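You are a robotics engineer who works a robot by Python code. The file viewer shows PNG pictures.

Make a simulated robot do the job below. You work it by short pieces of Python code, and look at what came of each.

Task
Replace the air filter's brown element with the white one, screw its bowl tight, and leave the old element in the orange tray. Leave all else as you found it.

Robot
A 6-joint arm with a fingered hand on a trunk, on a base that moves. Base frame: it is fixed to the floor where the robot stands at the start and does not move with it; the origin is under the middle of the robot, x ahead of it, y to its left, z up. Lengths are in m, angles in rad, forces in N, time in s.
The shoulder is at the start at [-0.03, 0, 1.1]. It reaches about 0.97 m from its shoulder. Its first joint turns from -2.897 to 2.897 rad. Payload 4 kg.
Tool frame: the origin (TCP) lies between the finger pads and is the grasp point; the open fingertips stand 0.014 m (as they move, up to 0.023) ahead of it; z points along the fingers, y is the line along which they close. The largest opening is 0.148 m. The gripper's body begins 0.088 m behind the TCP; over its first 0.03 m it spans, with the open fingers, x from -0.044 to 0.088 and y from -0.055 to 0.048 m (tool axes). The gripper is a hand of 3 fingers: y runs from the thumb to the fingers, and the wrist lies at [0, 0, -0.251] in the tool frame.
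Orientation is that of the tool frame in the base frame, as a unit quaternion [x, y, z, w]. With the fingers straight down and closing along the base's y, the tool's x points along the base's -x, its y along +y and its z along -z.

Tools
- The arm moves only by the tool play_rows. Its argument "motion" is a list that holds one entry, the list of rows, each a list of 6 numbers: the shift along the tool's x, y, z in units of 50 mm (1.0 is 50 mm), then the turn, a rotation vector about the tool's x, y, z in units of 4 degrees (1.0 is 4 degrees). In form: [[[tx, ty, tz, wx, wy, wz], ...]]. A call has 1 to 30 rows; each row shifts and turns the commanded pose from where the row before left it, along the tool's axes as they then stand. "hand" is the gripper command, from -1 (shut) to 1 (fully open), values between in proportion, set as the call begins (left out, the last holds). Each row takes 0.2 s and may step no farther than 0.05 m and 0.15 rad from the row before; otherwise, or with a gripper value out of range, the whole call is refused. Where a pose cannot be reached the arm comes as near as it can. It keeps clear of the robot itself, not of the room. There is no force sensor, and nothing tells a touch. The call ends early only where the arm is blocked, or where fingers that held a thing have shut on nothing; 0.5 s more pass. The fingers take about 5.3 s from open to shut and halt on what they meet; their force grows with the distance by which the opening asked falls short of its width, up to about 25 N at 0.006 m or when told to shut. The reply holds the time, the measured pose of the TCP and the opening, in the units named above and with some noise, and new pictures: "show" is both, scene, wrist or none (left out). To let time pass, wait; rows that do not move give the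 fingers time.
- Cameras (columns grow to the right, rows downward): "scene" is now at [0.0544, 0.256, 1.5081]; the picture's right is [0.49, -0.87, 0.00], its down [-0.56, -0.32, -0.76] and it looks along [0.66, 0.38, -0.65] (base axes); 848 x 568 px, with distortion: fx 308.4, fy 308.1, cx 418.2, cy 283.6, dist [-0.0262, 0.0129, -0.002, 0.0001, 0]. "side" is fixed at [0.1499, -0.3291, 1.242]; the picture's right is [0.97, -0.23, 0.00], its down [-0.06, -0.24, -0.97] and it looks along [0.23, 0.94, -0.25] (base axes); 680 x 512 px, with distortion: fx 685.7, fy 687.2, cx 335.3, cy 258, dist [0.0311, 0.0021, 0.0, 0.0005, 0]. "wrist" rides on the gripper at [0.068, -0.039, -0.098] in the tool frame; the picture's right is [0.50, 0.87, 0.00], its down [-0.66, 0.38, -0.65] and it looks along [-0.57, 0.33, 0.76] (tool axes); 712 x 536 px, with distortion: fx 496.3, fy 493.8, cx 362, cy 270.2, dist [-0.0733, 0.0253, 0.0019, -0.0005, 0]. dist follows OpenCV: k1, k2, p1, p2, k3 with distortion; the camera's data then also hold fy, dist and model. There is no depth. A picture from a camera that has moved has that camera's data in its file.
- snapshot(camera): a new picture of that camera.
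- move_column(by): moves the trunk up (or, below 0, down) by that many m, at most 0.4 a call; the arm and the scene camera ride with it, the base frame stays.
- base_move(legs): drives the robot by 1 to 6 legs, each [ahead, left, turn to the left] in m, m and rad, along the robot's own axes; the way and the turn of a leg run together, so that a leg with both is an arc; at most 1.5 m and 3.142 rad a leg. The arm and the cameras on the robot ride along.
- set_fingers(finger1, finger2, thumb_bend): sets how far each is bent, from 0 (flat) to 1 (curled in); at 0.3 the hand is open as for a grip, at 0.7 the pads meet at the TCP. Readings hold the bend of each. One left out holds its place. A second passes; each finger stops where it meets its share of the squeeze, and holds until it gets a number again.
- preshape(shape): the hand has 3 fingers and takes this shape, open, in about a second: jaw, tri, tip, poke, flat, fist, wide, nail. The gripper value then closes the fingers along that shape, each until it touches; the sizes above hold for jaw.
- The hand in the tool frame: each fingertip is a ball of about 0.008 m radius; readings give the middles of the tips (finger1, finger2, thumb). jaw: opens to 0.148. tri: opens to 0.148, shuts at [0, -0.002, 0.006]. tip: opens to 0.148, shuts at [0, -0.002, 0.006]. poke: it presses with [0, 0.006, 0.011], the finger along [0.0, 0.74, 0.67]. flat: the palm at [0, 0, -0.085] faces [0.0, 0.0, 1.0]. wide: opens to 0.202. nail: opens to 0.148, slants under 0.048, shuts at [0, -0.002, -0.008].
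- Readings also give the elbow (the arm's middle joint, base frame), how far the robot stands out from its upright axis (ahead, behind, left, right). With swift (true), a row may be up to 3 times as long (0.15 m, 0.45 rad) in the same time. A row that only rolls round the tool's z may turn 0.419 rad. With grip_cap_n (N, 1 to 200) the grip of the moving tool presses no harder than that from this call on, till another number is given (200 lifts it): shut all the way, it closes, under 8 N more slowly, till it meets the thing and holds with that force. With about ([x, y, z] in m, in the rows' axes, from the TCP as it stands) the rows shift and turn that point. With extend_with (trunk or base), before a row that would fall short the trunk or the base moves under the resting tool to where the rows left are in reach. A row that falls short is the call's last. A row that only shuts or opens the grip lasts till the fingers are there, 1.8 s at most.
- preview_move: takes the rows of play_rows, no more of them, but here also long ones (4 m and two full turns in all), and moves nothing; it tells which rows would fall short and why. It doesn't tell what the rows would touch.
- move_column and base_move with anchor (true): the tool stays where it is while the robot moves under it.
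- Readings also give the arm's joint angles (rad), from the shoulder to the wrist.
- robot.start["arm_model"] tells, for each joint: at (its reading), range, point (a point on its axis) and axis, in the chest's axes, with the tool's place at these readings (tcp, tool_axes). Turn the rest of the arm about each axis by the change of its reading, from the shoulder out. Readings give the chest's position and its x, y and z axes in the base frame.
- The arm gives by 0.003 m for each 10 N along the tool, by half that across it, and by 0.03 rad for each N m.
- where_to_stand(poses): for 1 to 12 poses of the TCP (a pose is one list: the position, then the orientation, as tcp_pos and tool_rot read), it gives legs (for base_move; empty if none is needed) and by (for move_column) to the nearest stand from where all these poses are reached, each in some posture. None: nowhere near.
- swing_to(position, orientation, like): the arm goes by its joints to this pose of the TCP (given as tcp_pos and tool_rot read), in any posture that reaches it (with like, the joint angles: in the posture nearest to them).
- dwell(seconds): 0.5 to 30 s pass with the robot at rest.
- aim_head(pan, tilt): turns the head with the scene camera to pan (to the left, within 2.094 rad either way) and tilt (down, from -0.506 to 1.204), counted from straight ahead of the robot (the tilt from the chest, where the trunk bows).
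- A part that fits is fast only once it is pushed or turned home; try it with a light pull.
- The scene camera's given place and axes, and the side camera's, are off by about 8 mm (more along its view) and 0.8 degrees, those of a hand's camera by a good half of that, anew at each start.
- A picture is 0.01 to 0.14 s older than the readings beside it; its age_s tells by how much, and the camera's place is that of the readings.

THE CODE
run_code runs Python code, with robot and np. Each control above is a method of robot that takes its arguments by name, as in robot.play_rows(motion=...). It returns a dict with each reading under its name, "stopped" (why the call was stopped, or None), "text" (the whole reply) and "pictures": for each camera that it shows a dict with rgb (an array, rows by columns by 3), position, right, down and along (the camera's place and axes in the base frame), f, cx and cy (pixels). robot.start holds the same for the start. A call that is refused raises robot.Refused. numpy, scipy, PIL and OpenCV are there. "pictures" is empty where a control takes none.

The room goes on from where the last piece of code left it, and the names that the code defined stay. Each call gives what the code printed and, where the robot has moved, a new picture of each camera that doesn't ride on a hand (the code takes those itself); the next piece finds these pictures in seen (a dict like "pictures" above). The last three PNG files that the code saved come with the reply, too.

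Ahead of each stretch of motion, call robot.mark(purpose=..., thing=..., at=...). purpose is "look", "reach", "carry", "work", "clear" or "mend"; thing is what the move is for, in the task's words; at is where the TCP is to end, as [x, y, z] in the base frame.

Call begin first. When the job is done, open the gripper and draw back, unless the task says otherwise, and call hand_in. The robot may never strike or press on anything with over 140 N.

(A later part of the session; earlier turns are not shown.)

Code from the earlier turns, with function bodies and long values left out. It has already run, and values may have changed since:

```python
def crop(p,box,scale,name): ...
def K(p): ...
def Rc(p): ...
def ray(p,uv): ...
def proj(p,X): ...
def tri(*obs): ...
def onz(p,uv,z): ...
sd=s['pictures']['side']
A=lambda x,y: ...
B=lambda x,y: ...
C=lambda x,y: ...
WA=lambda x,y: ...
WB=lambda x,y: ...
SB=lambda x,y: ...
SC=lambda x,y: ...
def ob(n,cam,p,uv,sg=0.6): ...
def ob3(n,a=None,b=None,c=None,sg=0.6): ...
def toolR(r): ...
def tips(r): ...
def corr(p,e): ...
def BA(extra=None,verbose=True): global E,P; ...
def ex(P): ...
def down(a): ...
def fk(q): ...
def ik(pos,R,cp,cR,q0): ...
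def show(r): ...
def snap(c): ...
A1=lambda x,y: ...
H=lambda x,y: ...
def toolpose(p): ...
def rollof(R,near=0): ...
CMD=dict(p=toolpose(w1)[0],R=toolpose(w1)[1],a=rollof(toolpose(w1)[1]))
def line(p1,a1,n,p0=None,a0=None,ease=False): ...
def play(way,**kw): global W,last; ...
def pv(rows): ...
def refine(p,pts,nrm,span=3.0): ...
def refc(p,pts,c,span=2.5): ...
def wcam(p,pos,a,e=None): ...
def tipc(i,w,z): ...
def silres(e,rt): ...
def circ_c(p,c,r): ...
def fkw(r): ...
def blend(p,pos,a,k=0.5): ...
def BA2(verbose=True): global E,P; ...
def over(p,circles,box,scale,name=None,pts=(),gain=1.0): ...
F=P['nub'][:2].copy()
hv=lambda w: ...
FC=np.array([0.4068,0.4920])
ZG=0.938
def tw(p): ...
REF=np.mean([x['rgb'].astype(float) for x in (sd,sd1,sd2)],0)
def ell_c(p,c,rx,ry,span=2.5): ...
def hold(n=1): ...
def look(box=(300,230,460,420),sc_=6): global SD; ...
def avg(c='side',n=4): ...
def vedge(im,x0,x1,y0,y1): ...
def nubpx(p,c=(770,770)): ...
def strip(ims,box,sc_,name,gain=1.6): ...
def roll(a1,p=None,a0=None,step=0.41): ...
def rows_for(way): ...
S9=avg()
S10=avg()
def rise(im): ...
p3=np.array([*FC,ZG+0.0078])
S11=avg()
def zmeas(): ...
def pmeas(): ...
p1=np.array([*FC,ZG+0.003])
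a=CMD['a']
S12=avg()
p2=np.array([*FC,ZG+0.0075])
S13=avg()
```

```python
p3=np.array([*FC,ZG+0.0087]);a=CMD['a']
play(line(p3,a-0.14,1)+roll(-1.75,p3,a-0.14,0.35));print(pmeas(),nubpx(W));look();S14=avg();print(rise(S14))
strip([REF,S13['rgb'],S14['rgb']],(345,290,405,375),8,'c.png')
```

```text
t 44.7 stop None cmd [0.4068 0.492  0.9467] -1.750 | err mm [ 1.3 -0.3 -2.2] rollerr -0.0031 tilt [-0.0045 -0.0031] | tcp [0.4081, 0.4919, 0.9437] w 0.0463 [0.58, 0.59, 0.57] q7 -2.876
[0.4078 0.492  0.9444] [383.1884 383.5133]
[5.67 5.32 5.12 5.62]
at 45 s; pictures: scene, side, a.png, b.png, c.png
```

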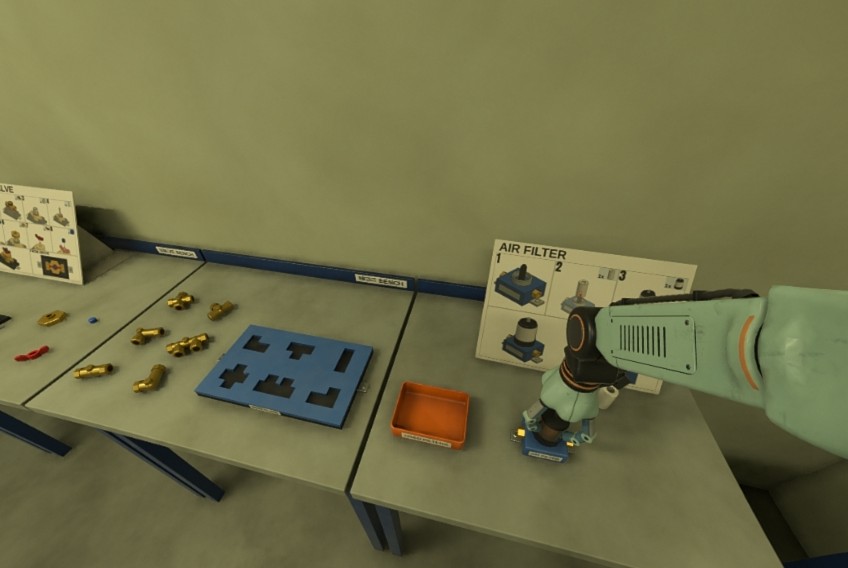

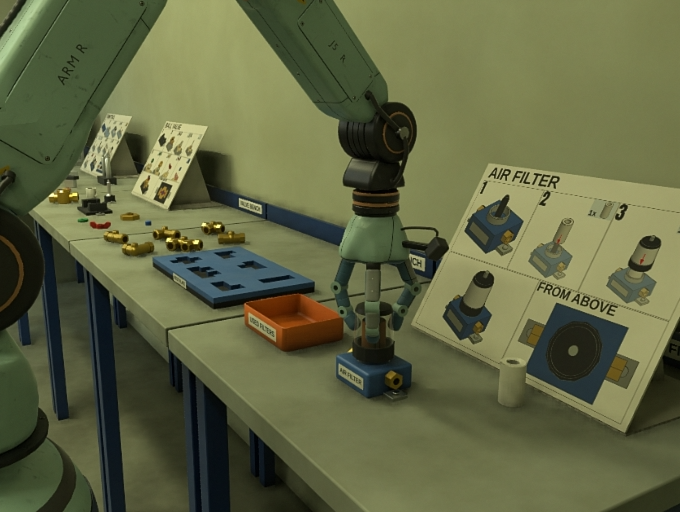

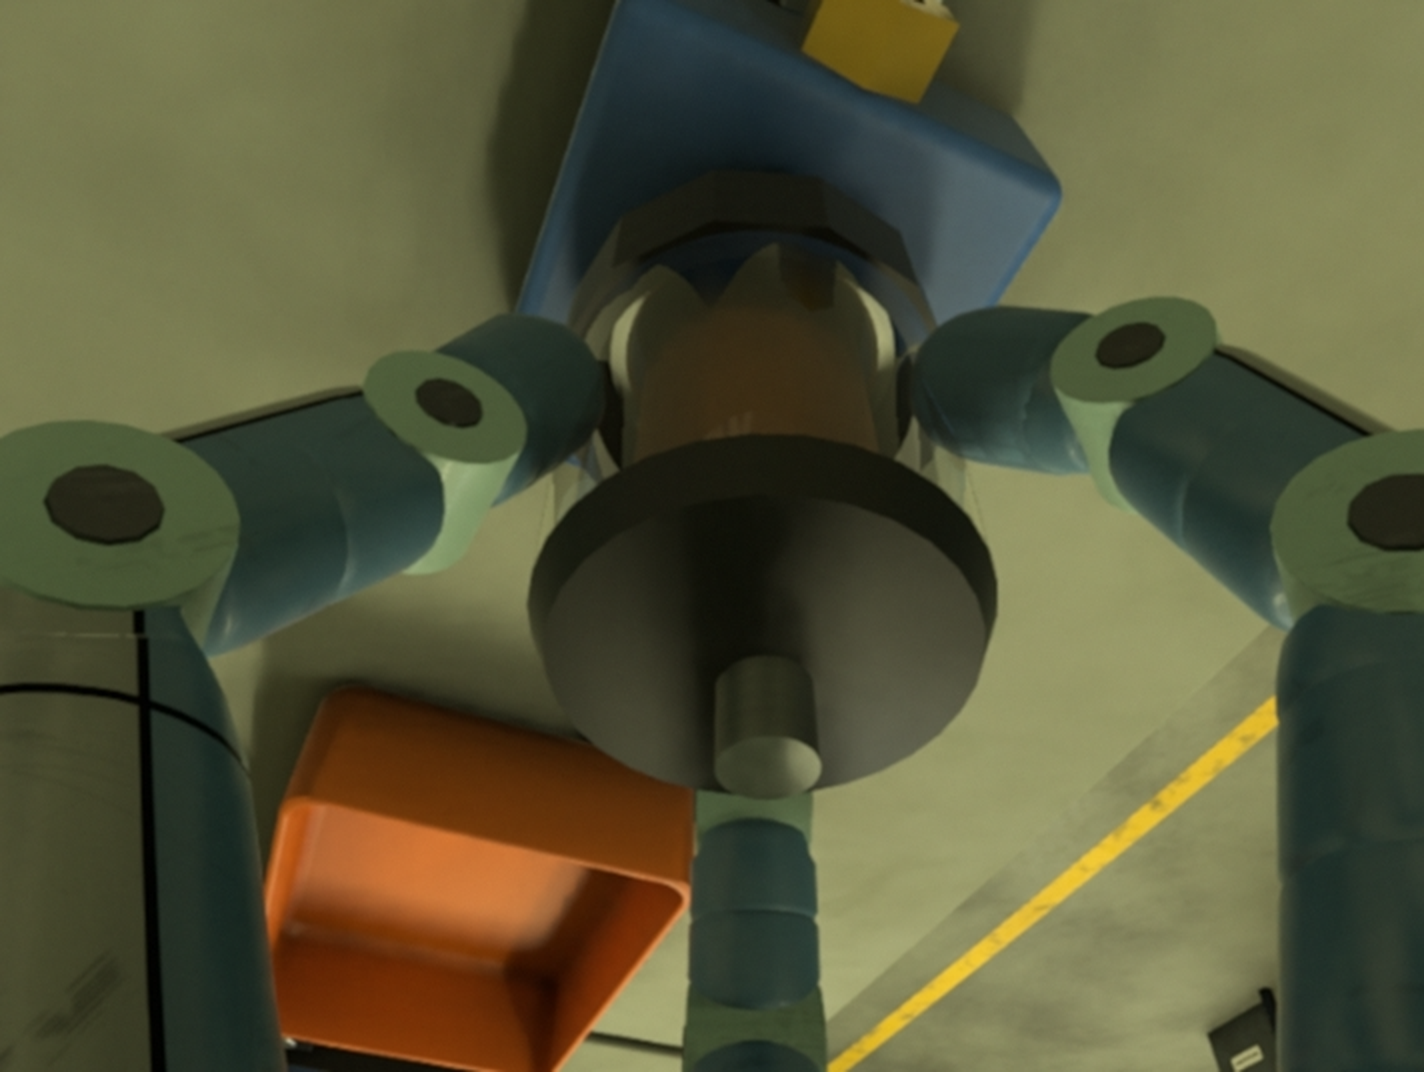

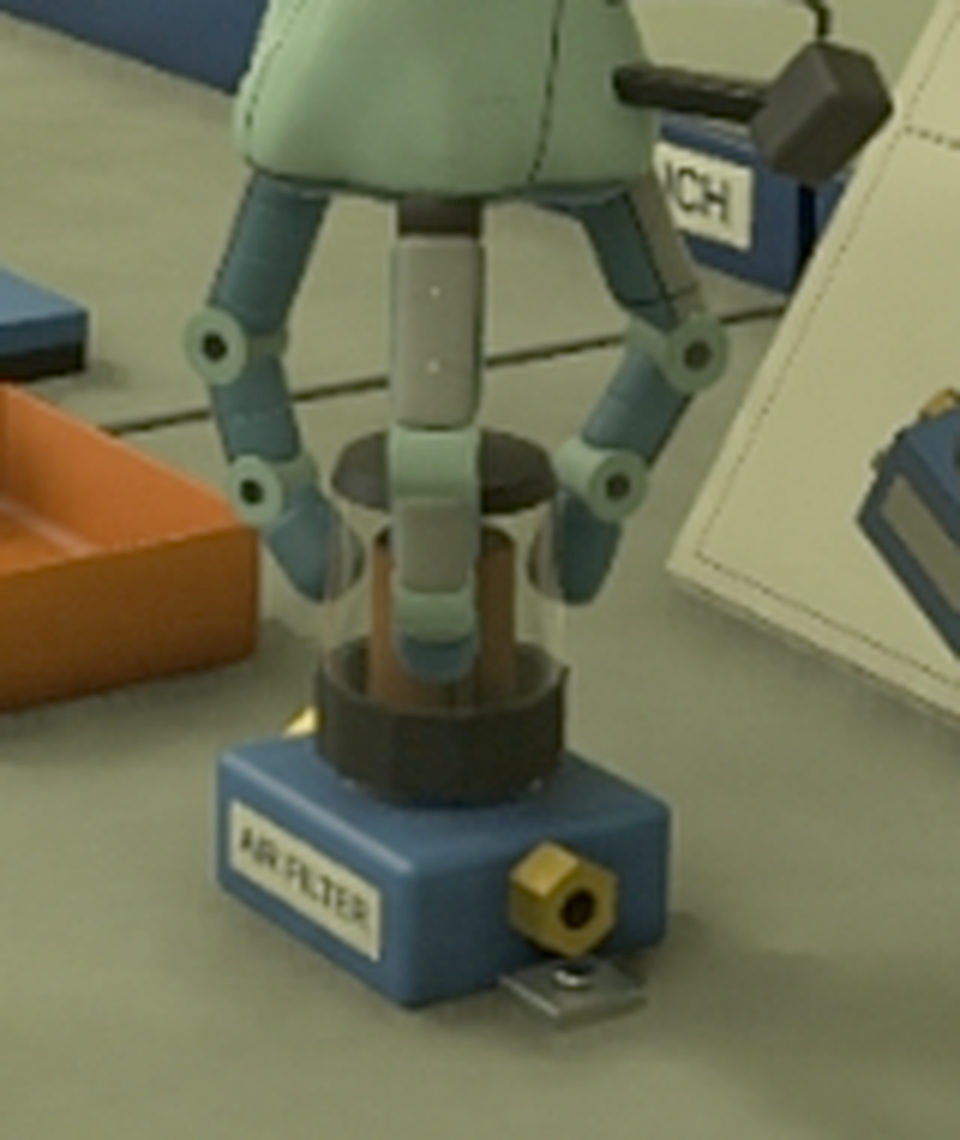

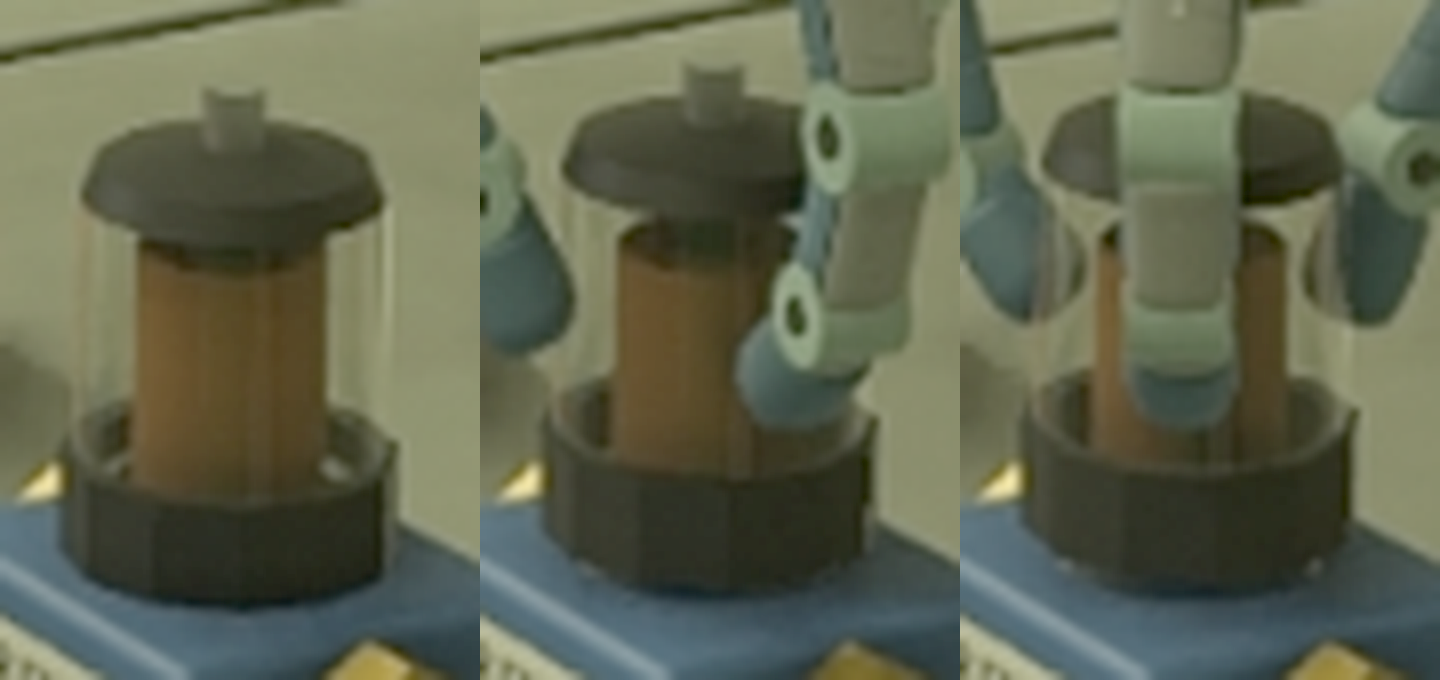

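```python
p1=np.array([*FC,ZG+0.005]);a=CMD['a']
robot.mark(purpose='reach',thing="air filter's bowl (new grip, wrist at its limit)",at=p1.tolist())
play([(p1,a),(p1,a),(p1,a),(p1,a+0.15)]+roll(4.02,p1,a+0.15),hand=hv(0.064))
S15=avg();print(rise(S15))
play(hold(1),hand=-1);w15=W;print(nubpx(W),pmeas());z0=zmeas()
robot.mark(purpose='work',thing="air filter's bowl (unscrew)",at=[float(FC[0]),float(FC[1]),ZG+0.010])
p2=np.array([*FC,z0+0.004])
play(line(p2,4.02-0.28,2)+roll(4.02-2.1,p2,4.02-0.28,0.33));print(pmeas(),nubpx(W));look();S16=avg();print(rise(S16))
strip([REF,S15['rgb'],S16['rgb']],(345,290,405,375),8,'c.png')
```

```text
t 48.8 stop None cmd [0.4068 0.492  0.943 ] 4.020 | err mm [ 0.2 -0.5  0.1] rollerr -0.0002 tilt [ 0.0013 -0.0046] | tcp [0.4081, 0.4915, 0.9442] w 0.063 [0.53, 0.53, 0.53] q7 2.902
[5.37 5.32 6.21 5.76]
t 50.3 stop None cmd [0.4068 0.492  0.943 ] 4.020 | err mm [2.3 0.6 0.1] rollerr -0.0035 tilt [ 0.0008 -0.0042] | tcp [0.4086, 0.4918, 0.9435] w 0.0444 [0.58, 0.58, 0.58] q7 2.901
[386.2906 386.4463] [0.4084 0.4924 0.9437]
t 52.4 stop None cmd [0.4068 0.492  0.9477] 1.920 | err mm [0.2 0.9 0.6] rollerr -0.0045 tilt [0.0017 0.0028] | tcp [0.4074, 0.4919, 0.9486] w 0.0441 [0.58, 0.58, 0.58] q7 0.792
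[0.4074 0.4926 0.9485] [386.9208 386.3511]
[ 9.81 10.39 10.57 10.97]
at 52 s; pictures: scene, side, a.png, b.png, c.png
```

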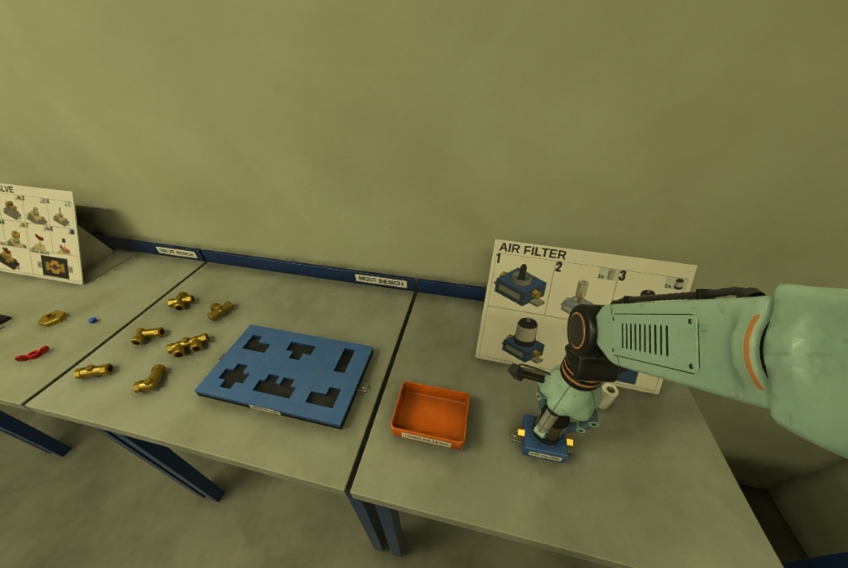

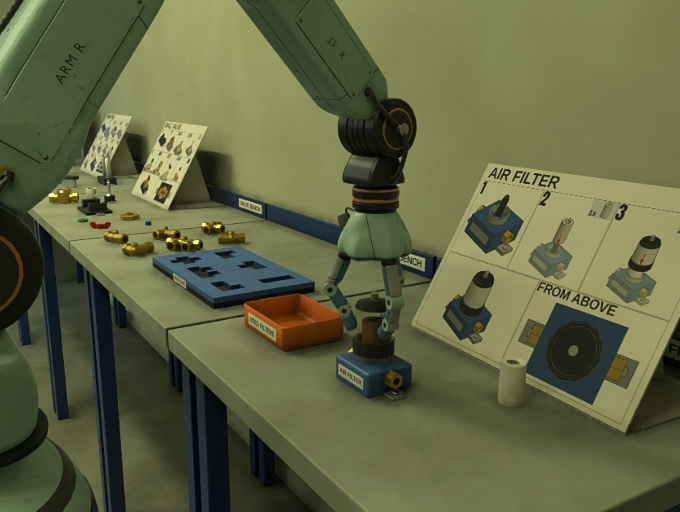

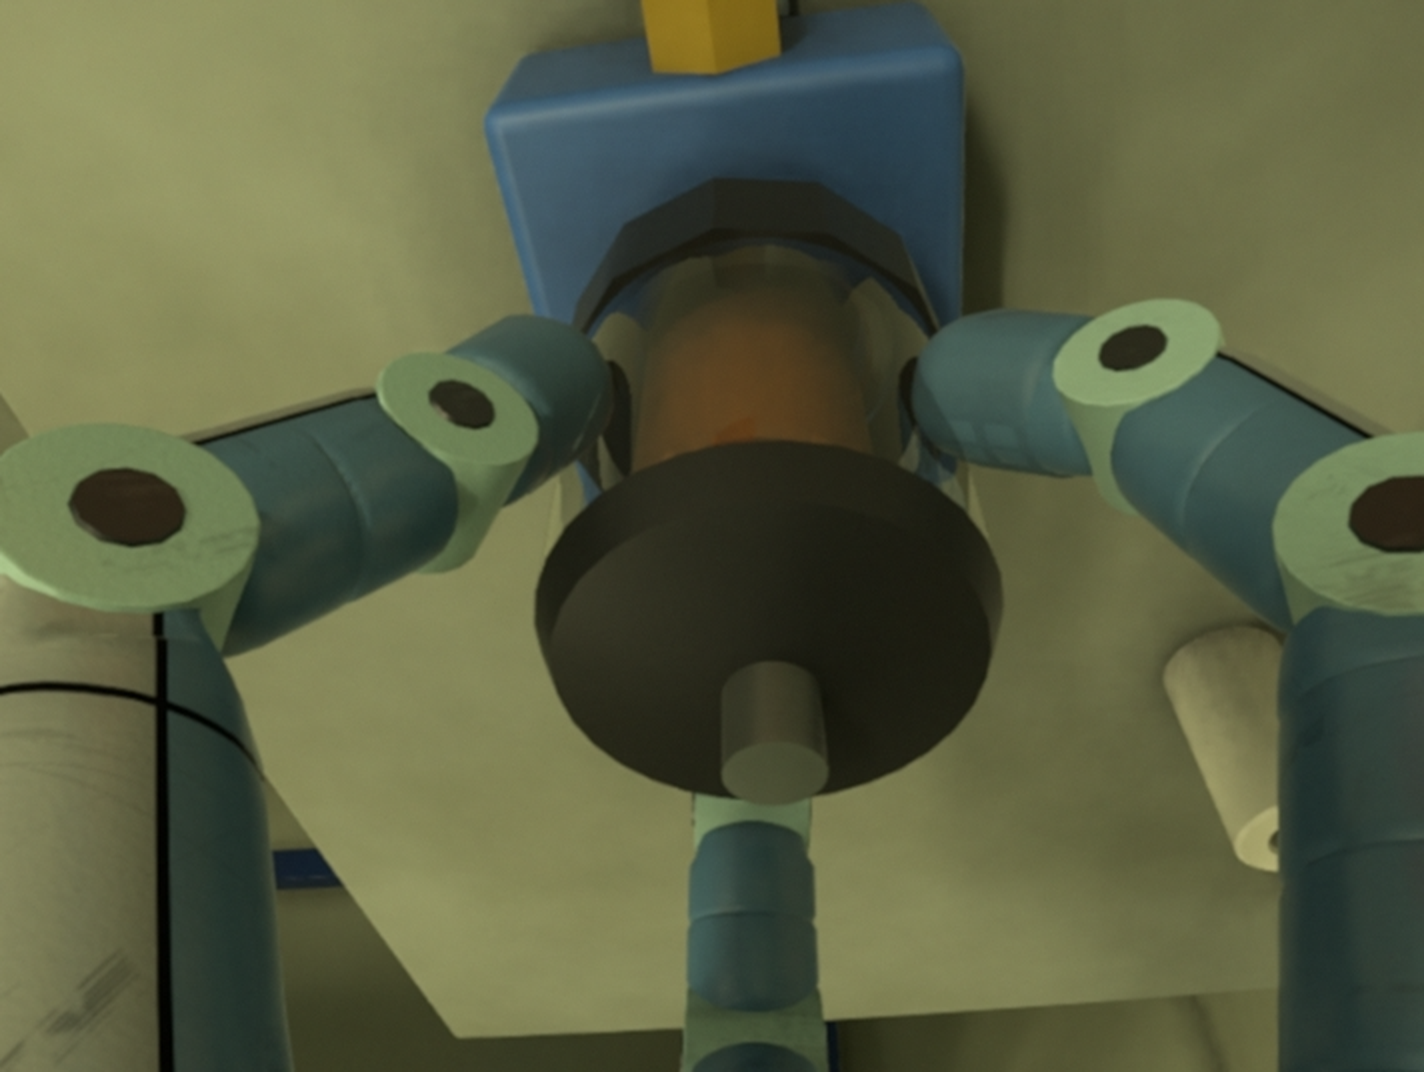

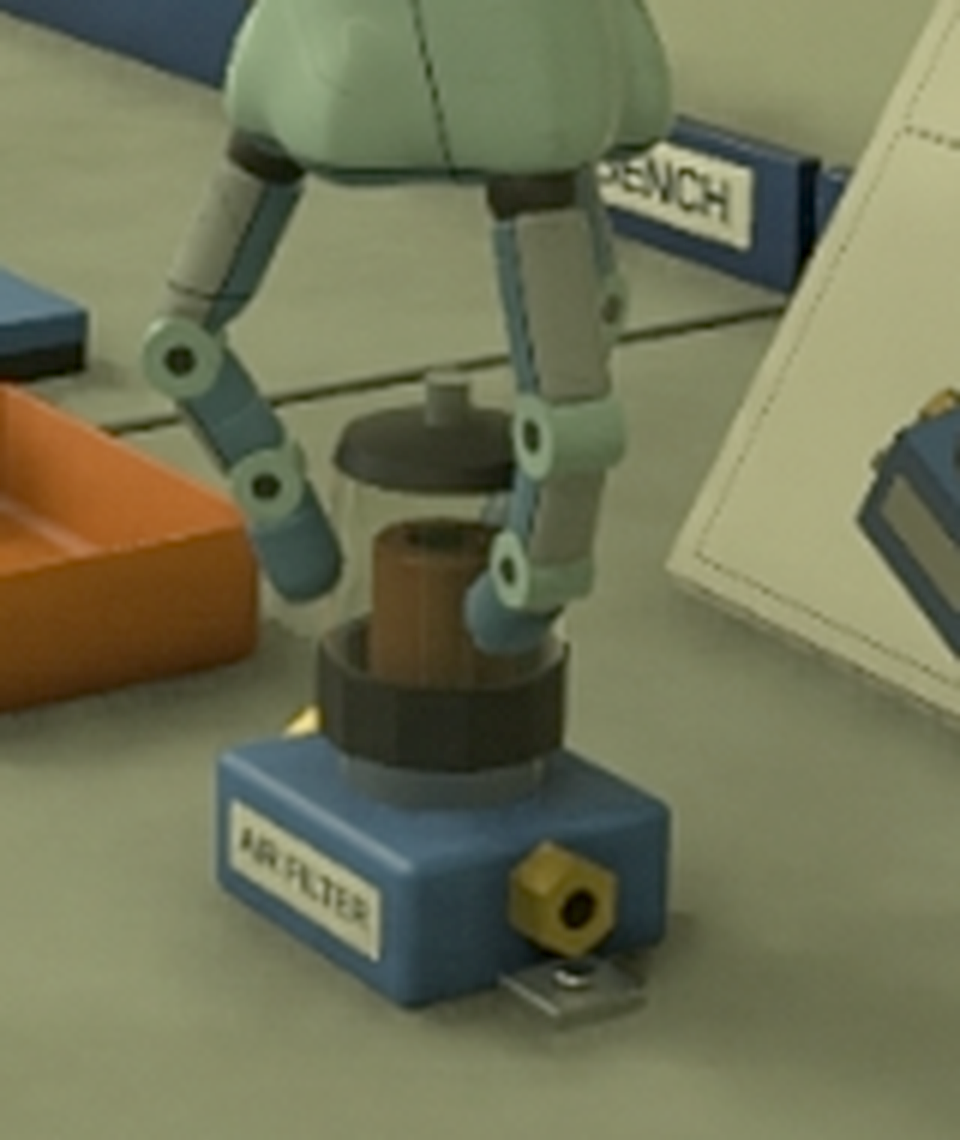

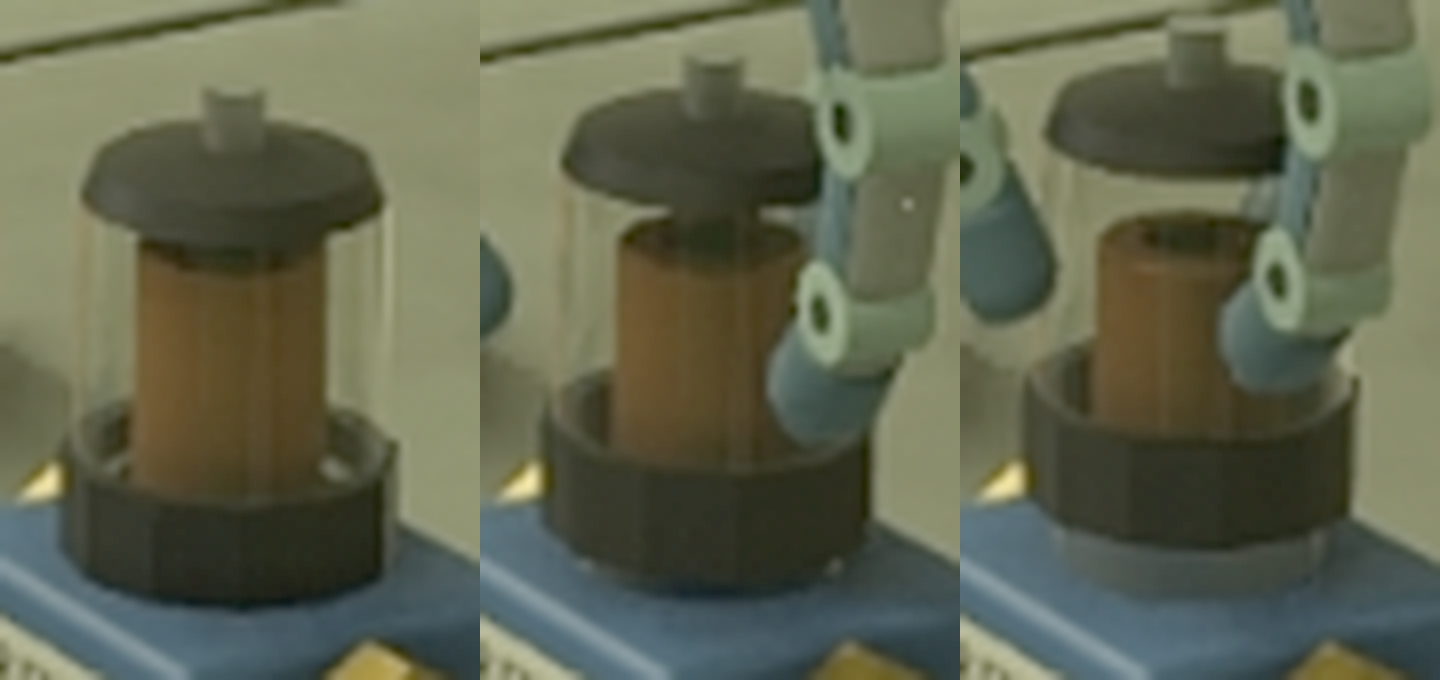

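```python
def path(pts,a1,vmax=0.03,v0=0.006,v1=0.003,acc=0.006,rad=0.03,a0=None,arange=(0,1),p0=None):
    """rounded polyline from the commanded pose; speeds in m per row"""
    P_=[np.array(CMD['p'] if p0 is None else p0,float)]+[np.array(p,float) for p in pts];a0=CMD['a'] if a0 is None else a0
    rads=rad if hasattr(rad,'__len__') else [rad]*len(P_)
    D=[P_[0]]
    for i in range(1,len(P_)-1):
        u=P_[i-1]-P_[i];v=P_[i+1]-P_[i];lu,lv=np.linalg.norm(u),np.linalg.norm(v)
        A_=P_[i]+u/lu*min(rads[i-1],lu*(.5 if i>1 else .9));B_=P_[i]+v/lv*min(rads[i-1],lv*(.5 if i<len(P_)-2 else .9))
        for t in np.linspace(0,1,20): D.append((1-t)**2*A_+2*t*(1-t)*P_[i]+t*t*B_)
    D.append(P_[-1]);D=np.array(D);S=np.r_[0,np.cumsum(np.linalg.norm(np.diff(D,axis=0),axis=1))];L=S[-1]
    n=1
    while True:
        k=np.arange(n);v=np.minimum(np.minimum(v0+acc*k,v1+acc*(n-1-k)),vmax)
        if v.sum()>=L and abs(a1-a0)/(n*(arange[1]-arange[0]))<=0.147: break
        n+=1
    ss=np.cumsum(v)*L/v.sum();u=np.clip(((k+1)/n-arange[0])/(arange[1]-arange[0]),0,1)
    return [(np.array([np.interp(x,S,D[:,j]) for j in range(3)]),a0+(a1-a0)*t) for x,t in zip(ss,u)]
def go(way,**kw):
    t,x=pv(rows_for(way))
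    if not x.startswith('every'): raise Exception(x)
    r=play(way,**kw)
    if r['stopped']: raise Exception('stopped')
    return r
BP=np.array([0.43,0.35])
robot.mark(purpose='carry',thing="air filter's bowl (to the bench)",at=[0.43,0.35,0.902])
way=path([[*FC,1.035],[*BP,1.035],[*BP,0.904]],1.2,vmax=0.032,rad=[0.035,0.06],arange=(0.2,0.85),v1=0.003)
way+=line([*BP,0.9005],1.2,2,p0=way[-1][0],a0=1.2)
print(len(way));go(way);print(pmeas(),nubpx(W));look((330,260,540,440),6)
```

```text
18
t 56.2 stop None cmd [0.43   0.35   0.9005] 1.200 | err mm [ 1.2 -0.5  0.8] rollerr -0.0045 tilt [0.0014 0.002 ] | tcp [0.4303, 0.3506, 0.9037] w 0.0441 [0.58, 0.59, 0.58] q7 -0.297
[0.4306 0.3503 0.9025] [386.0448 386.1106]
at 56 s; pictures: scene, side, a.png, b.png
```

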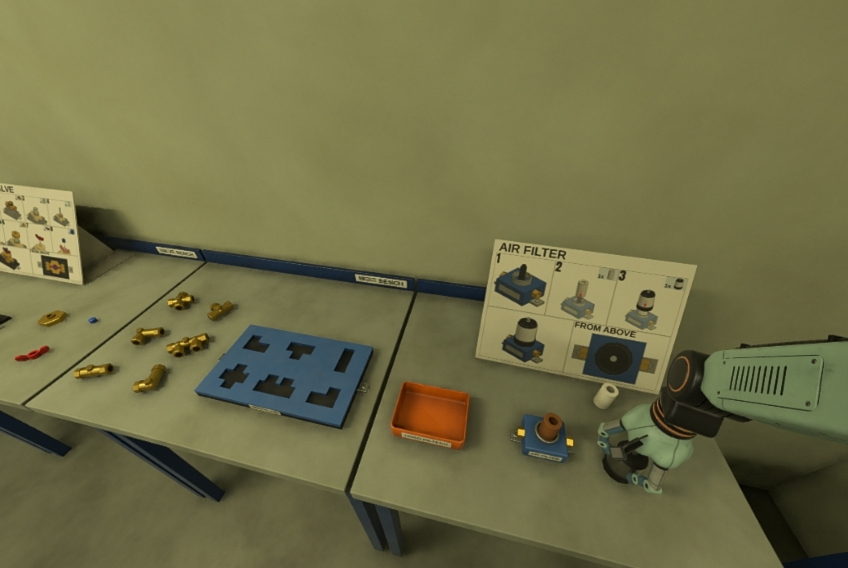

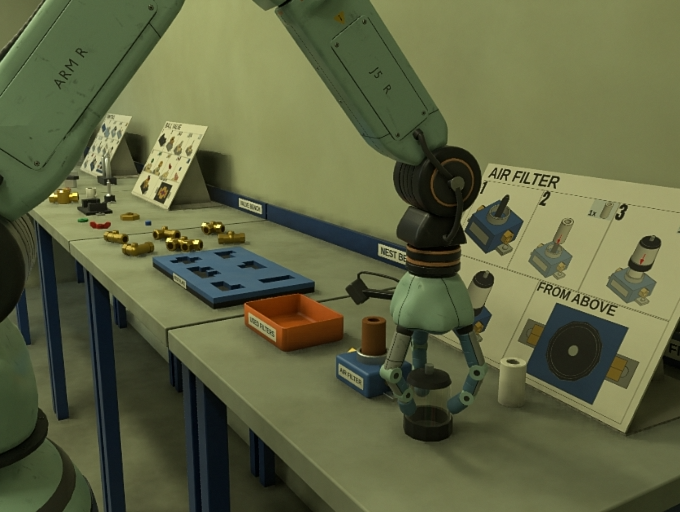

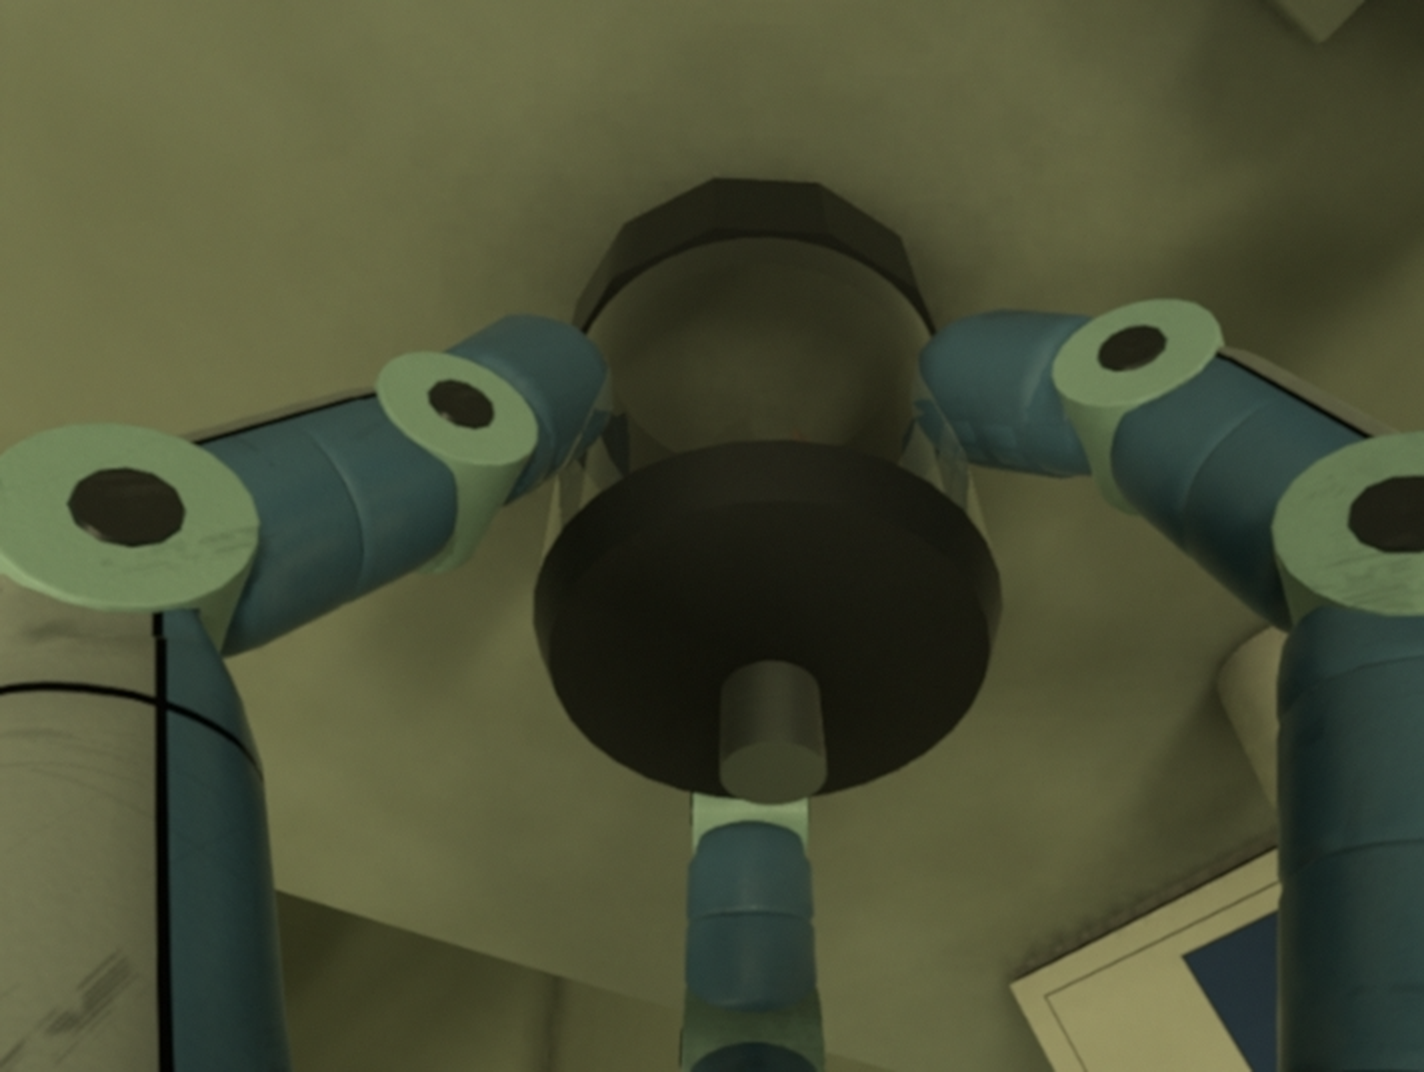

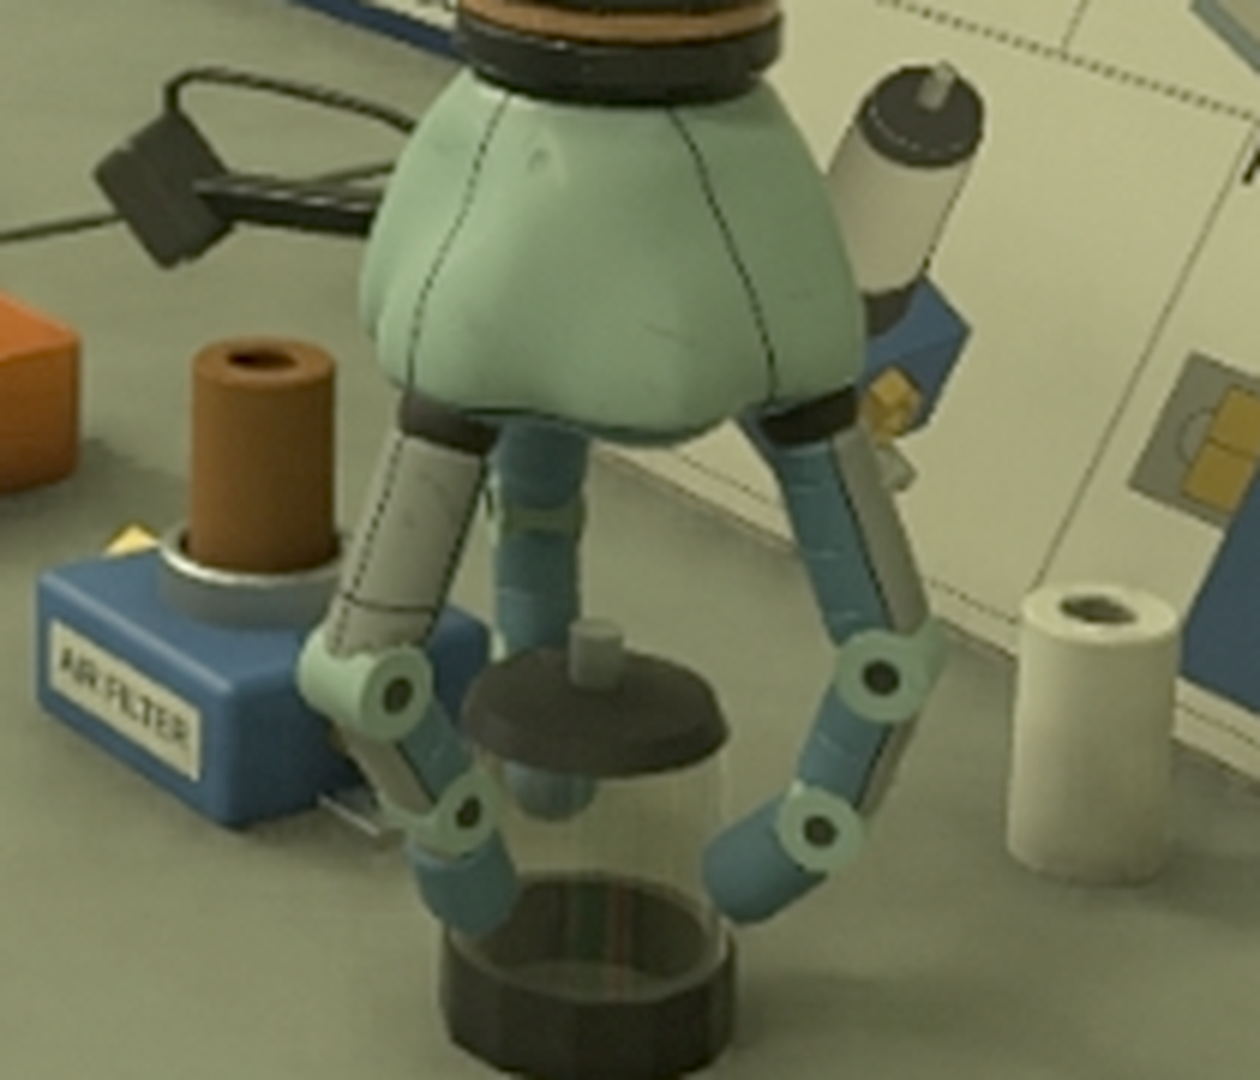

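```python
csd=corr(sd,E['side'])
o_,d_=ray(csd,(330+263/6-.5,260+359/6-.5));print('brown top',o_+d_*(F[1]-o_[1])/d_[1])
BPm=pmeas()
robot.mark(purpose='clear',thing="air filter's bowl",at=[0.43,0.35,0.97])
go(hold(1),hand=hv(0.066))
robot.mark(purpose='reach',thing="brown element",at=[float(FC[0]),float(FC[1]),0.937])
way=path([[*BP,1.005],[*FC,1.005],[*FC,0.9365]],0.1,vmax=0.035,rad=[0.04,0.045],arange=(0.25,0.95),v0=0.008,v1=0.004,acc=0.008)
print(len(way));go(way);print(pmeas());look((300,260,540,450),6);wb0=W
```

```text
brown top [0.4072 0.492  0.9491]
t 57.3 stop None cmd [0.43   0.35   0.9005] 1.200 | err mm [0.2 2.  1.4] rollerr -0.0058 tilt [0.0017 0.0033] | tcp [0.4299, 0.3497, 0.9017] w 0.0662 [0.52, 0.52, 0.52] q7 -0.297
13
t 60.4 stop None cmd [0.4068 0.492  0.9365] 0.100 | err mm [-0.1  0.3  1.2] rollerr -0.0069 tilt [-0.0027 -0.002 ] | tcp [0.406, 0.4924, 0.9386] w 0.066 [0.52, 0.52, 0.52] q7 -1.026
[0.4067 0.4926 0.9379]
at 60 s; pictures: scene, side, a.png, b.png
```

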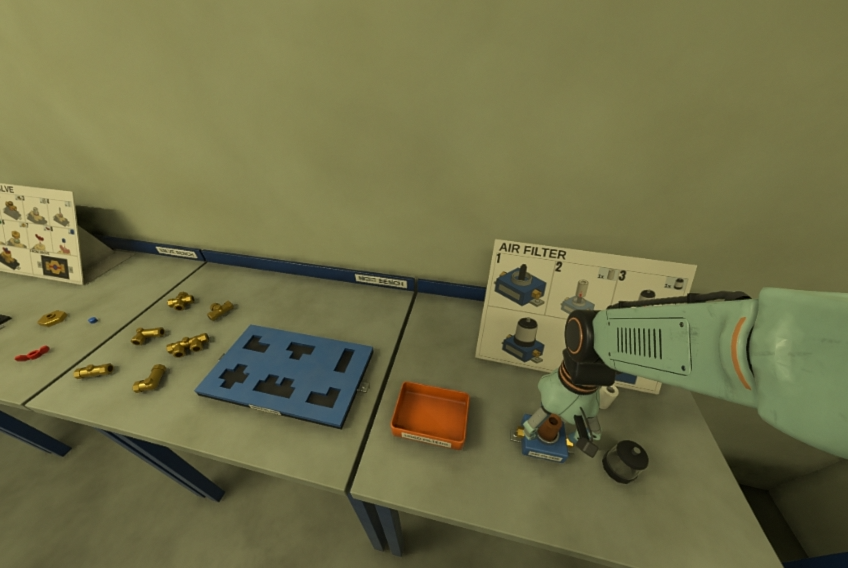

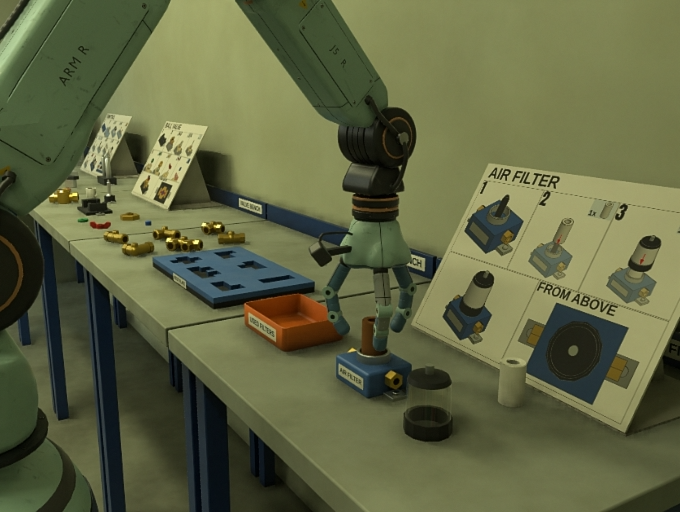

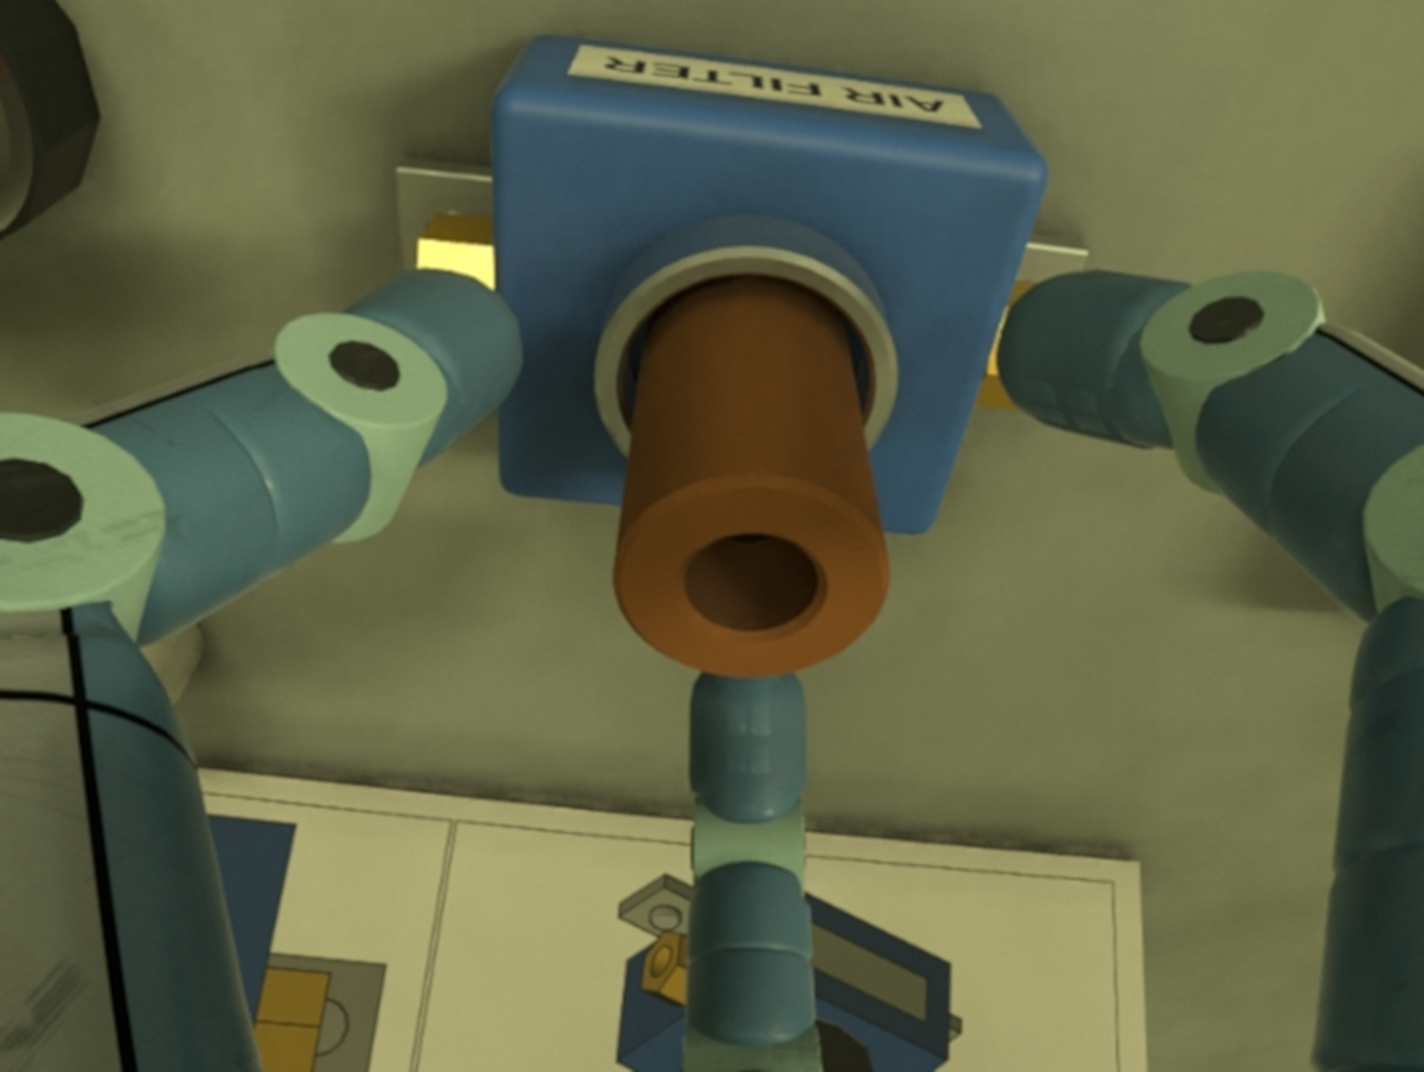

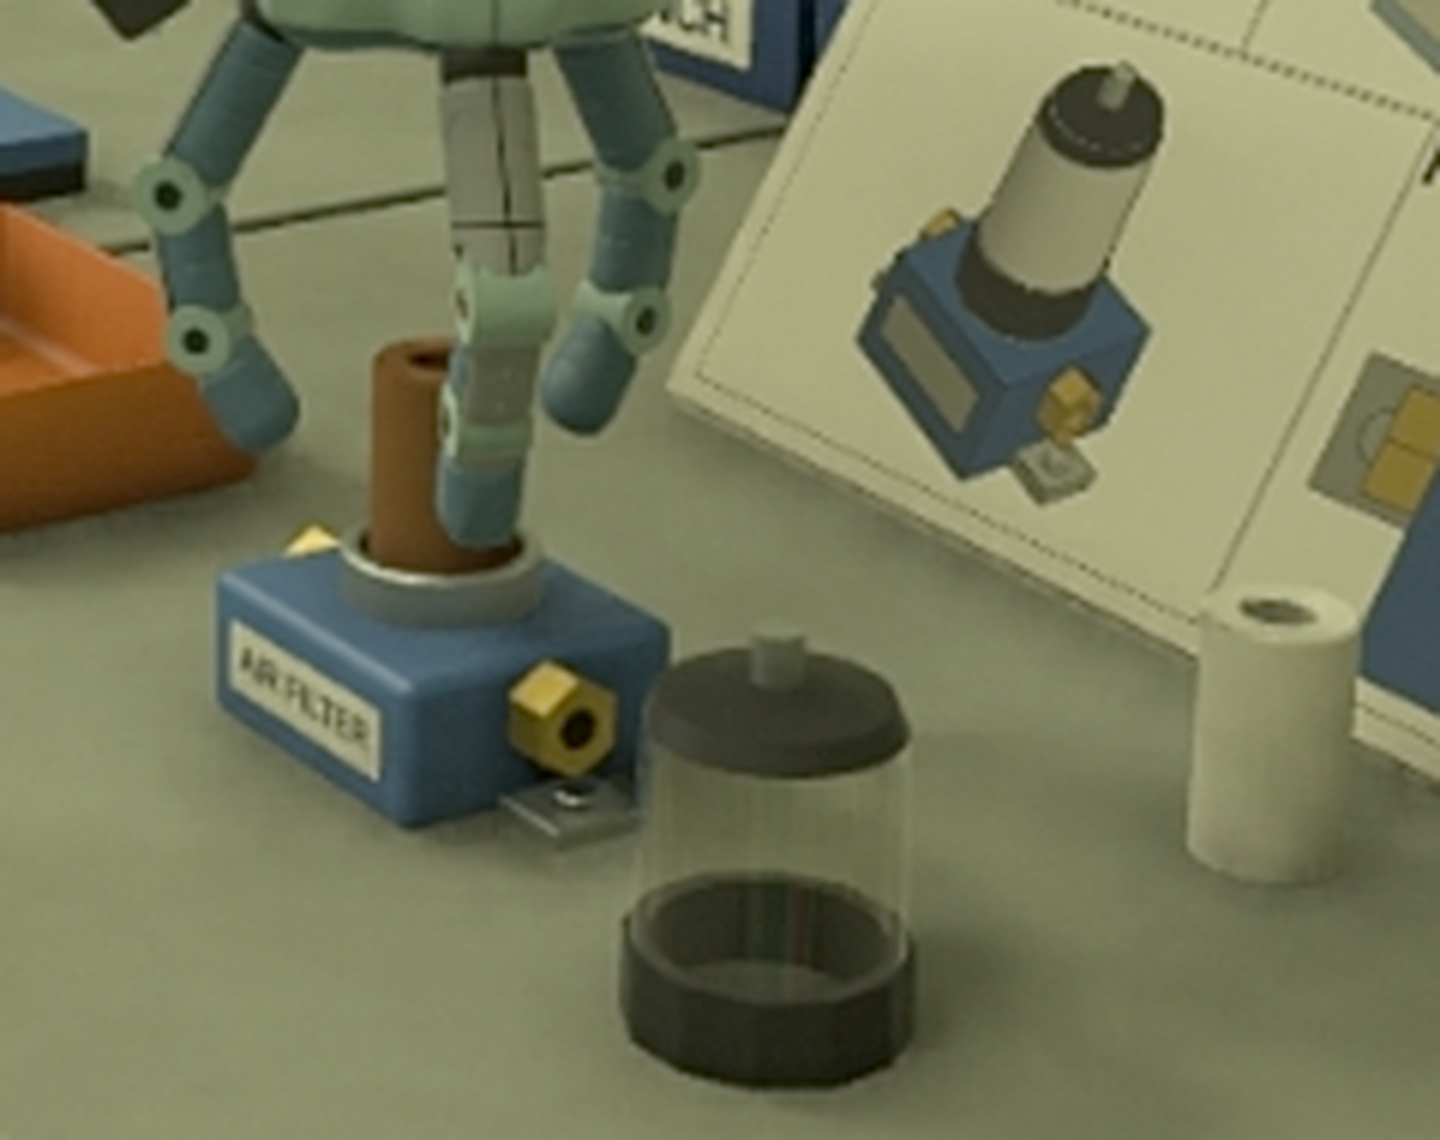

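```python
SBrown=SD
go(hold(1),hand=-1);wb1=W;print(pmeas(),last['fingertips'])
if last['grip_width']>0.034: go(hold(1));wb1=W
pb1=pmeas();SB1=avg()
robot.mark(purpose='work',thing="brown element (draw it off its post)",at=[float(FC[0]),float(FC[1]),0.992])
go(path([[*FC,0.992]],0.1,vmax=0.012,v0=0.003,v1=0.008,acc=0.003));wb2=W;pb2=pmeas();print(pb2)
look((300,230,460,420),6);SB2=avg();crop(wb1,(150,0,600,400),2,'c.png')
```

```text
t 62.8 stop None cmd [0.4068 0.492  0.9365] 0.100 | err mm [-0.3 -0.2  1.3] rollerr -0.0054 tilt [-0.0024 -0.0025] | tcp [0.4058, 0.4919, 0.9385] w 0.0266 [0.64, 0.63, 0.63] q7 -1.025
[0.4064 0.4919 0.938 ] [[0.0165, 0.01, 0.0049], [-0.0192, 0.01, 0.0053], [-0.0002, -0.0198, 0.0054]]
t 64.7 stop None cmd [0.4068 0.492  0.992 ] 0.100 | err mm [ 0.7 -0.2  0.4] rollerr -0.0060 tilt [-0.0034 -0.0011] | tcp [0.4066, 0.4922, 0.9926] w 0.027 [0.64, 0.63, 0.63] q7 -1.033
[0.4074 0.4922 0.9926]
at 65 s; pictures: scene, side, a.png, b.png, c.png
```

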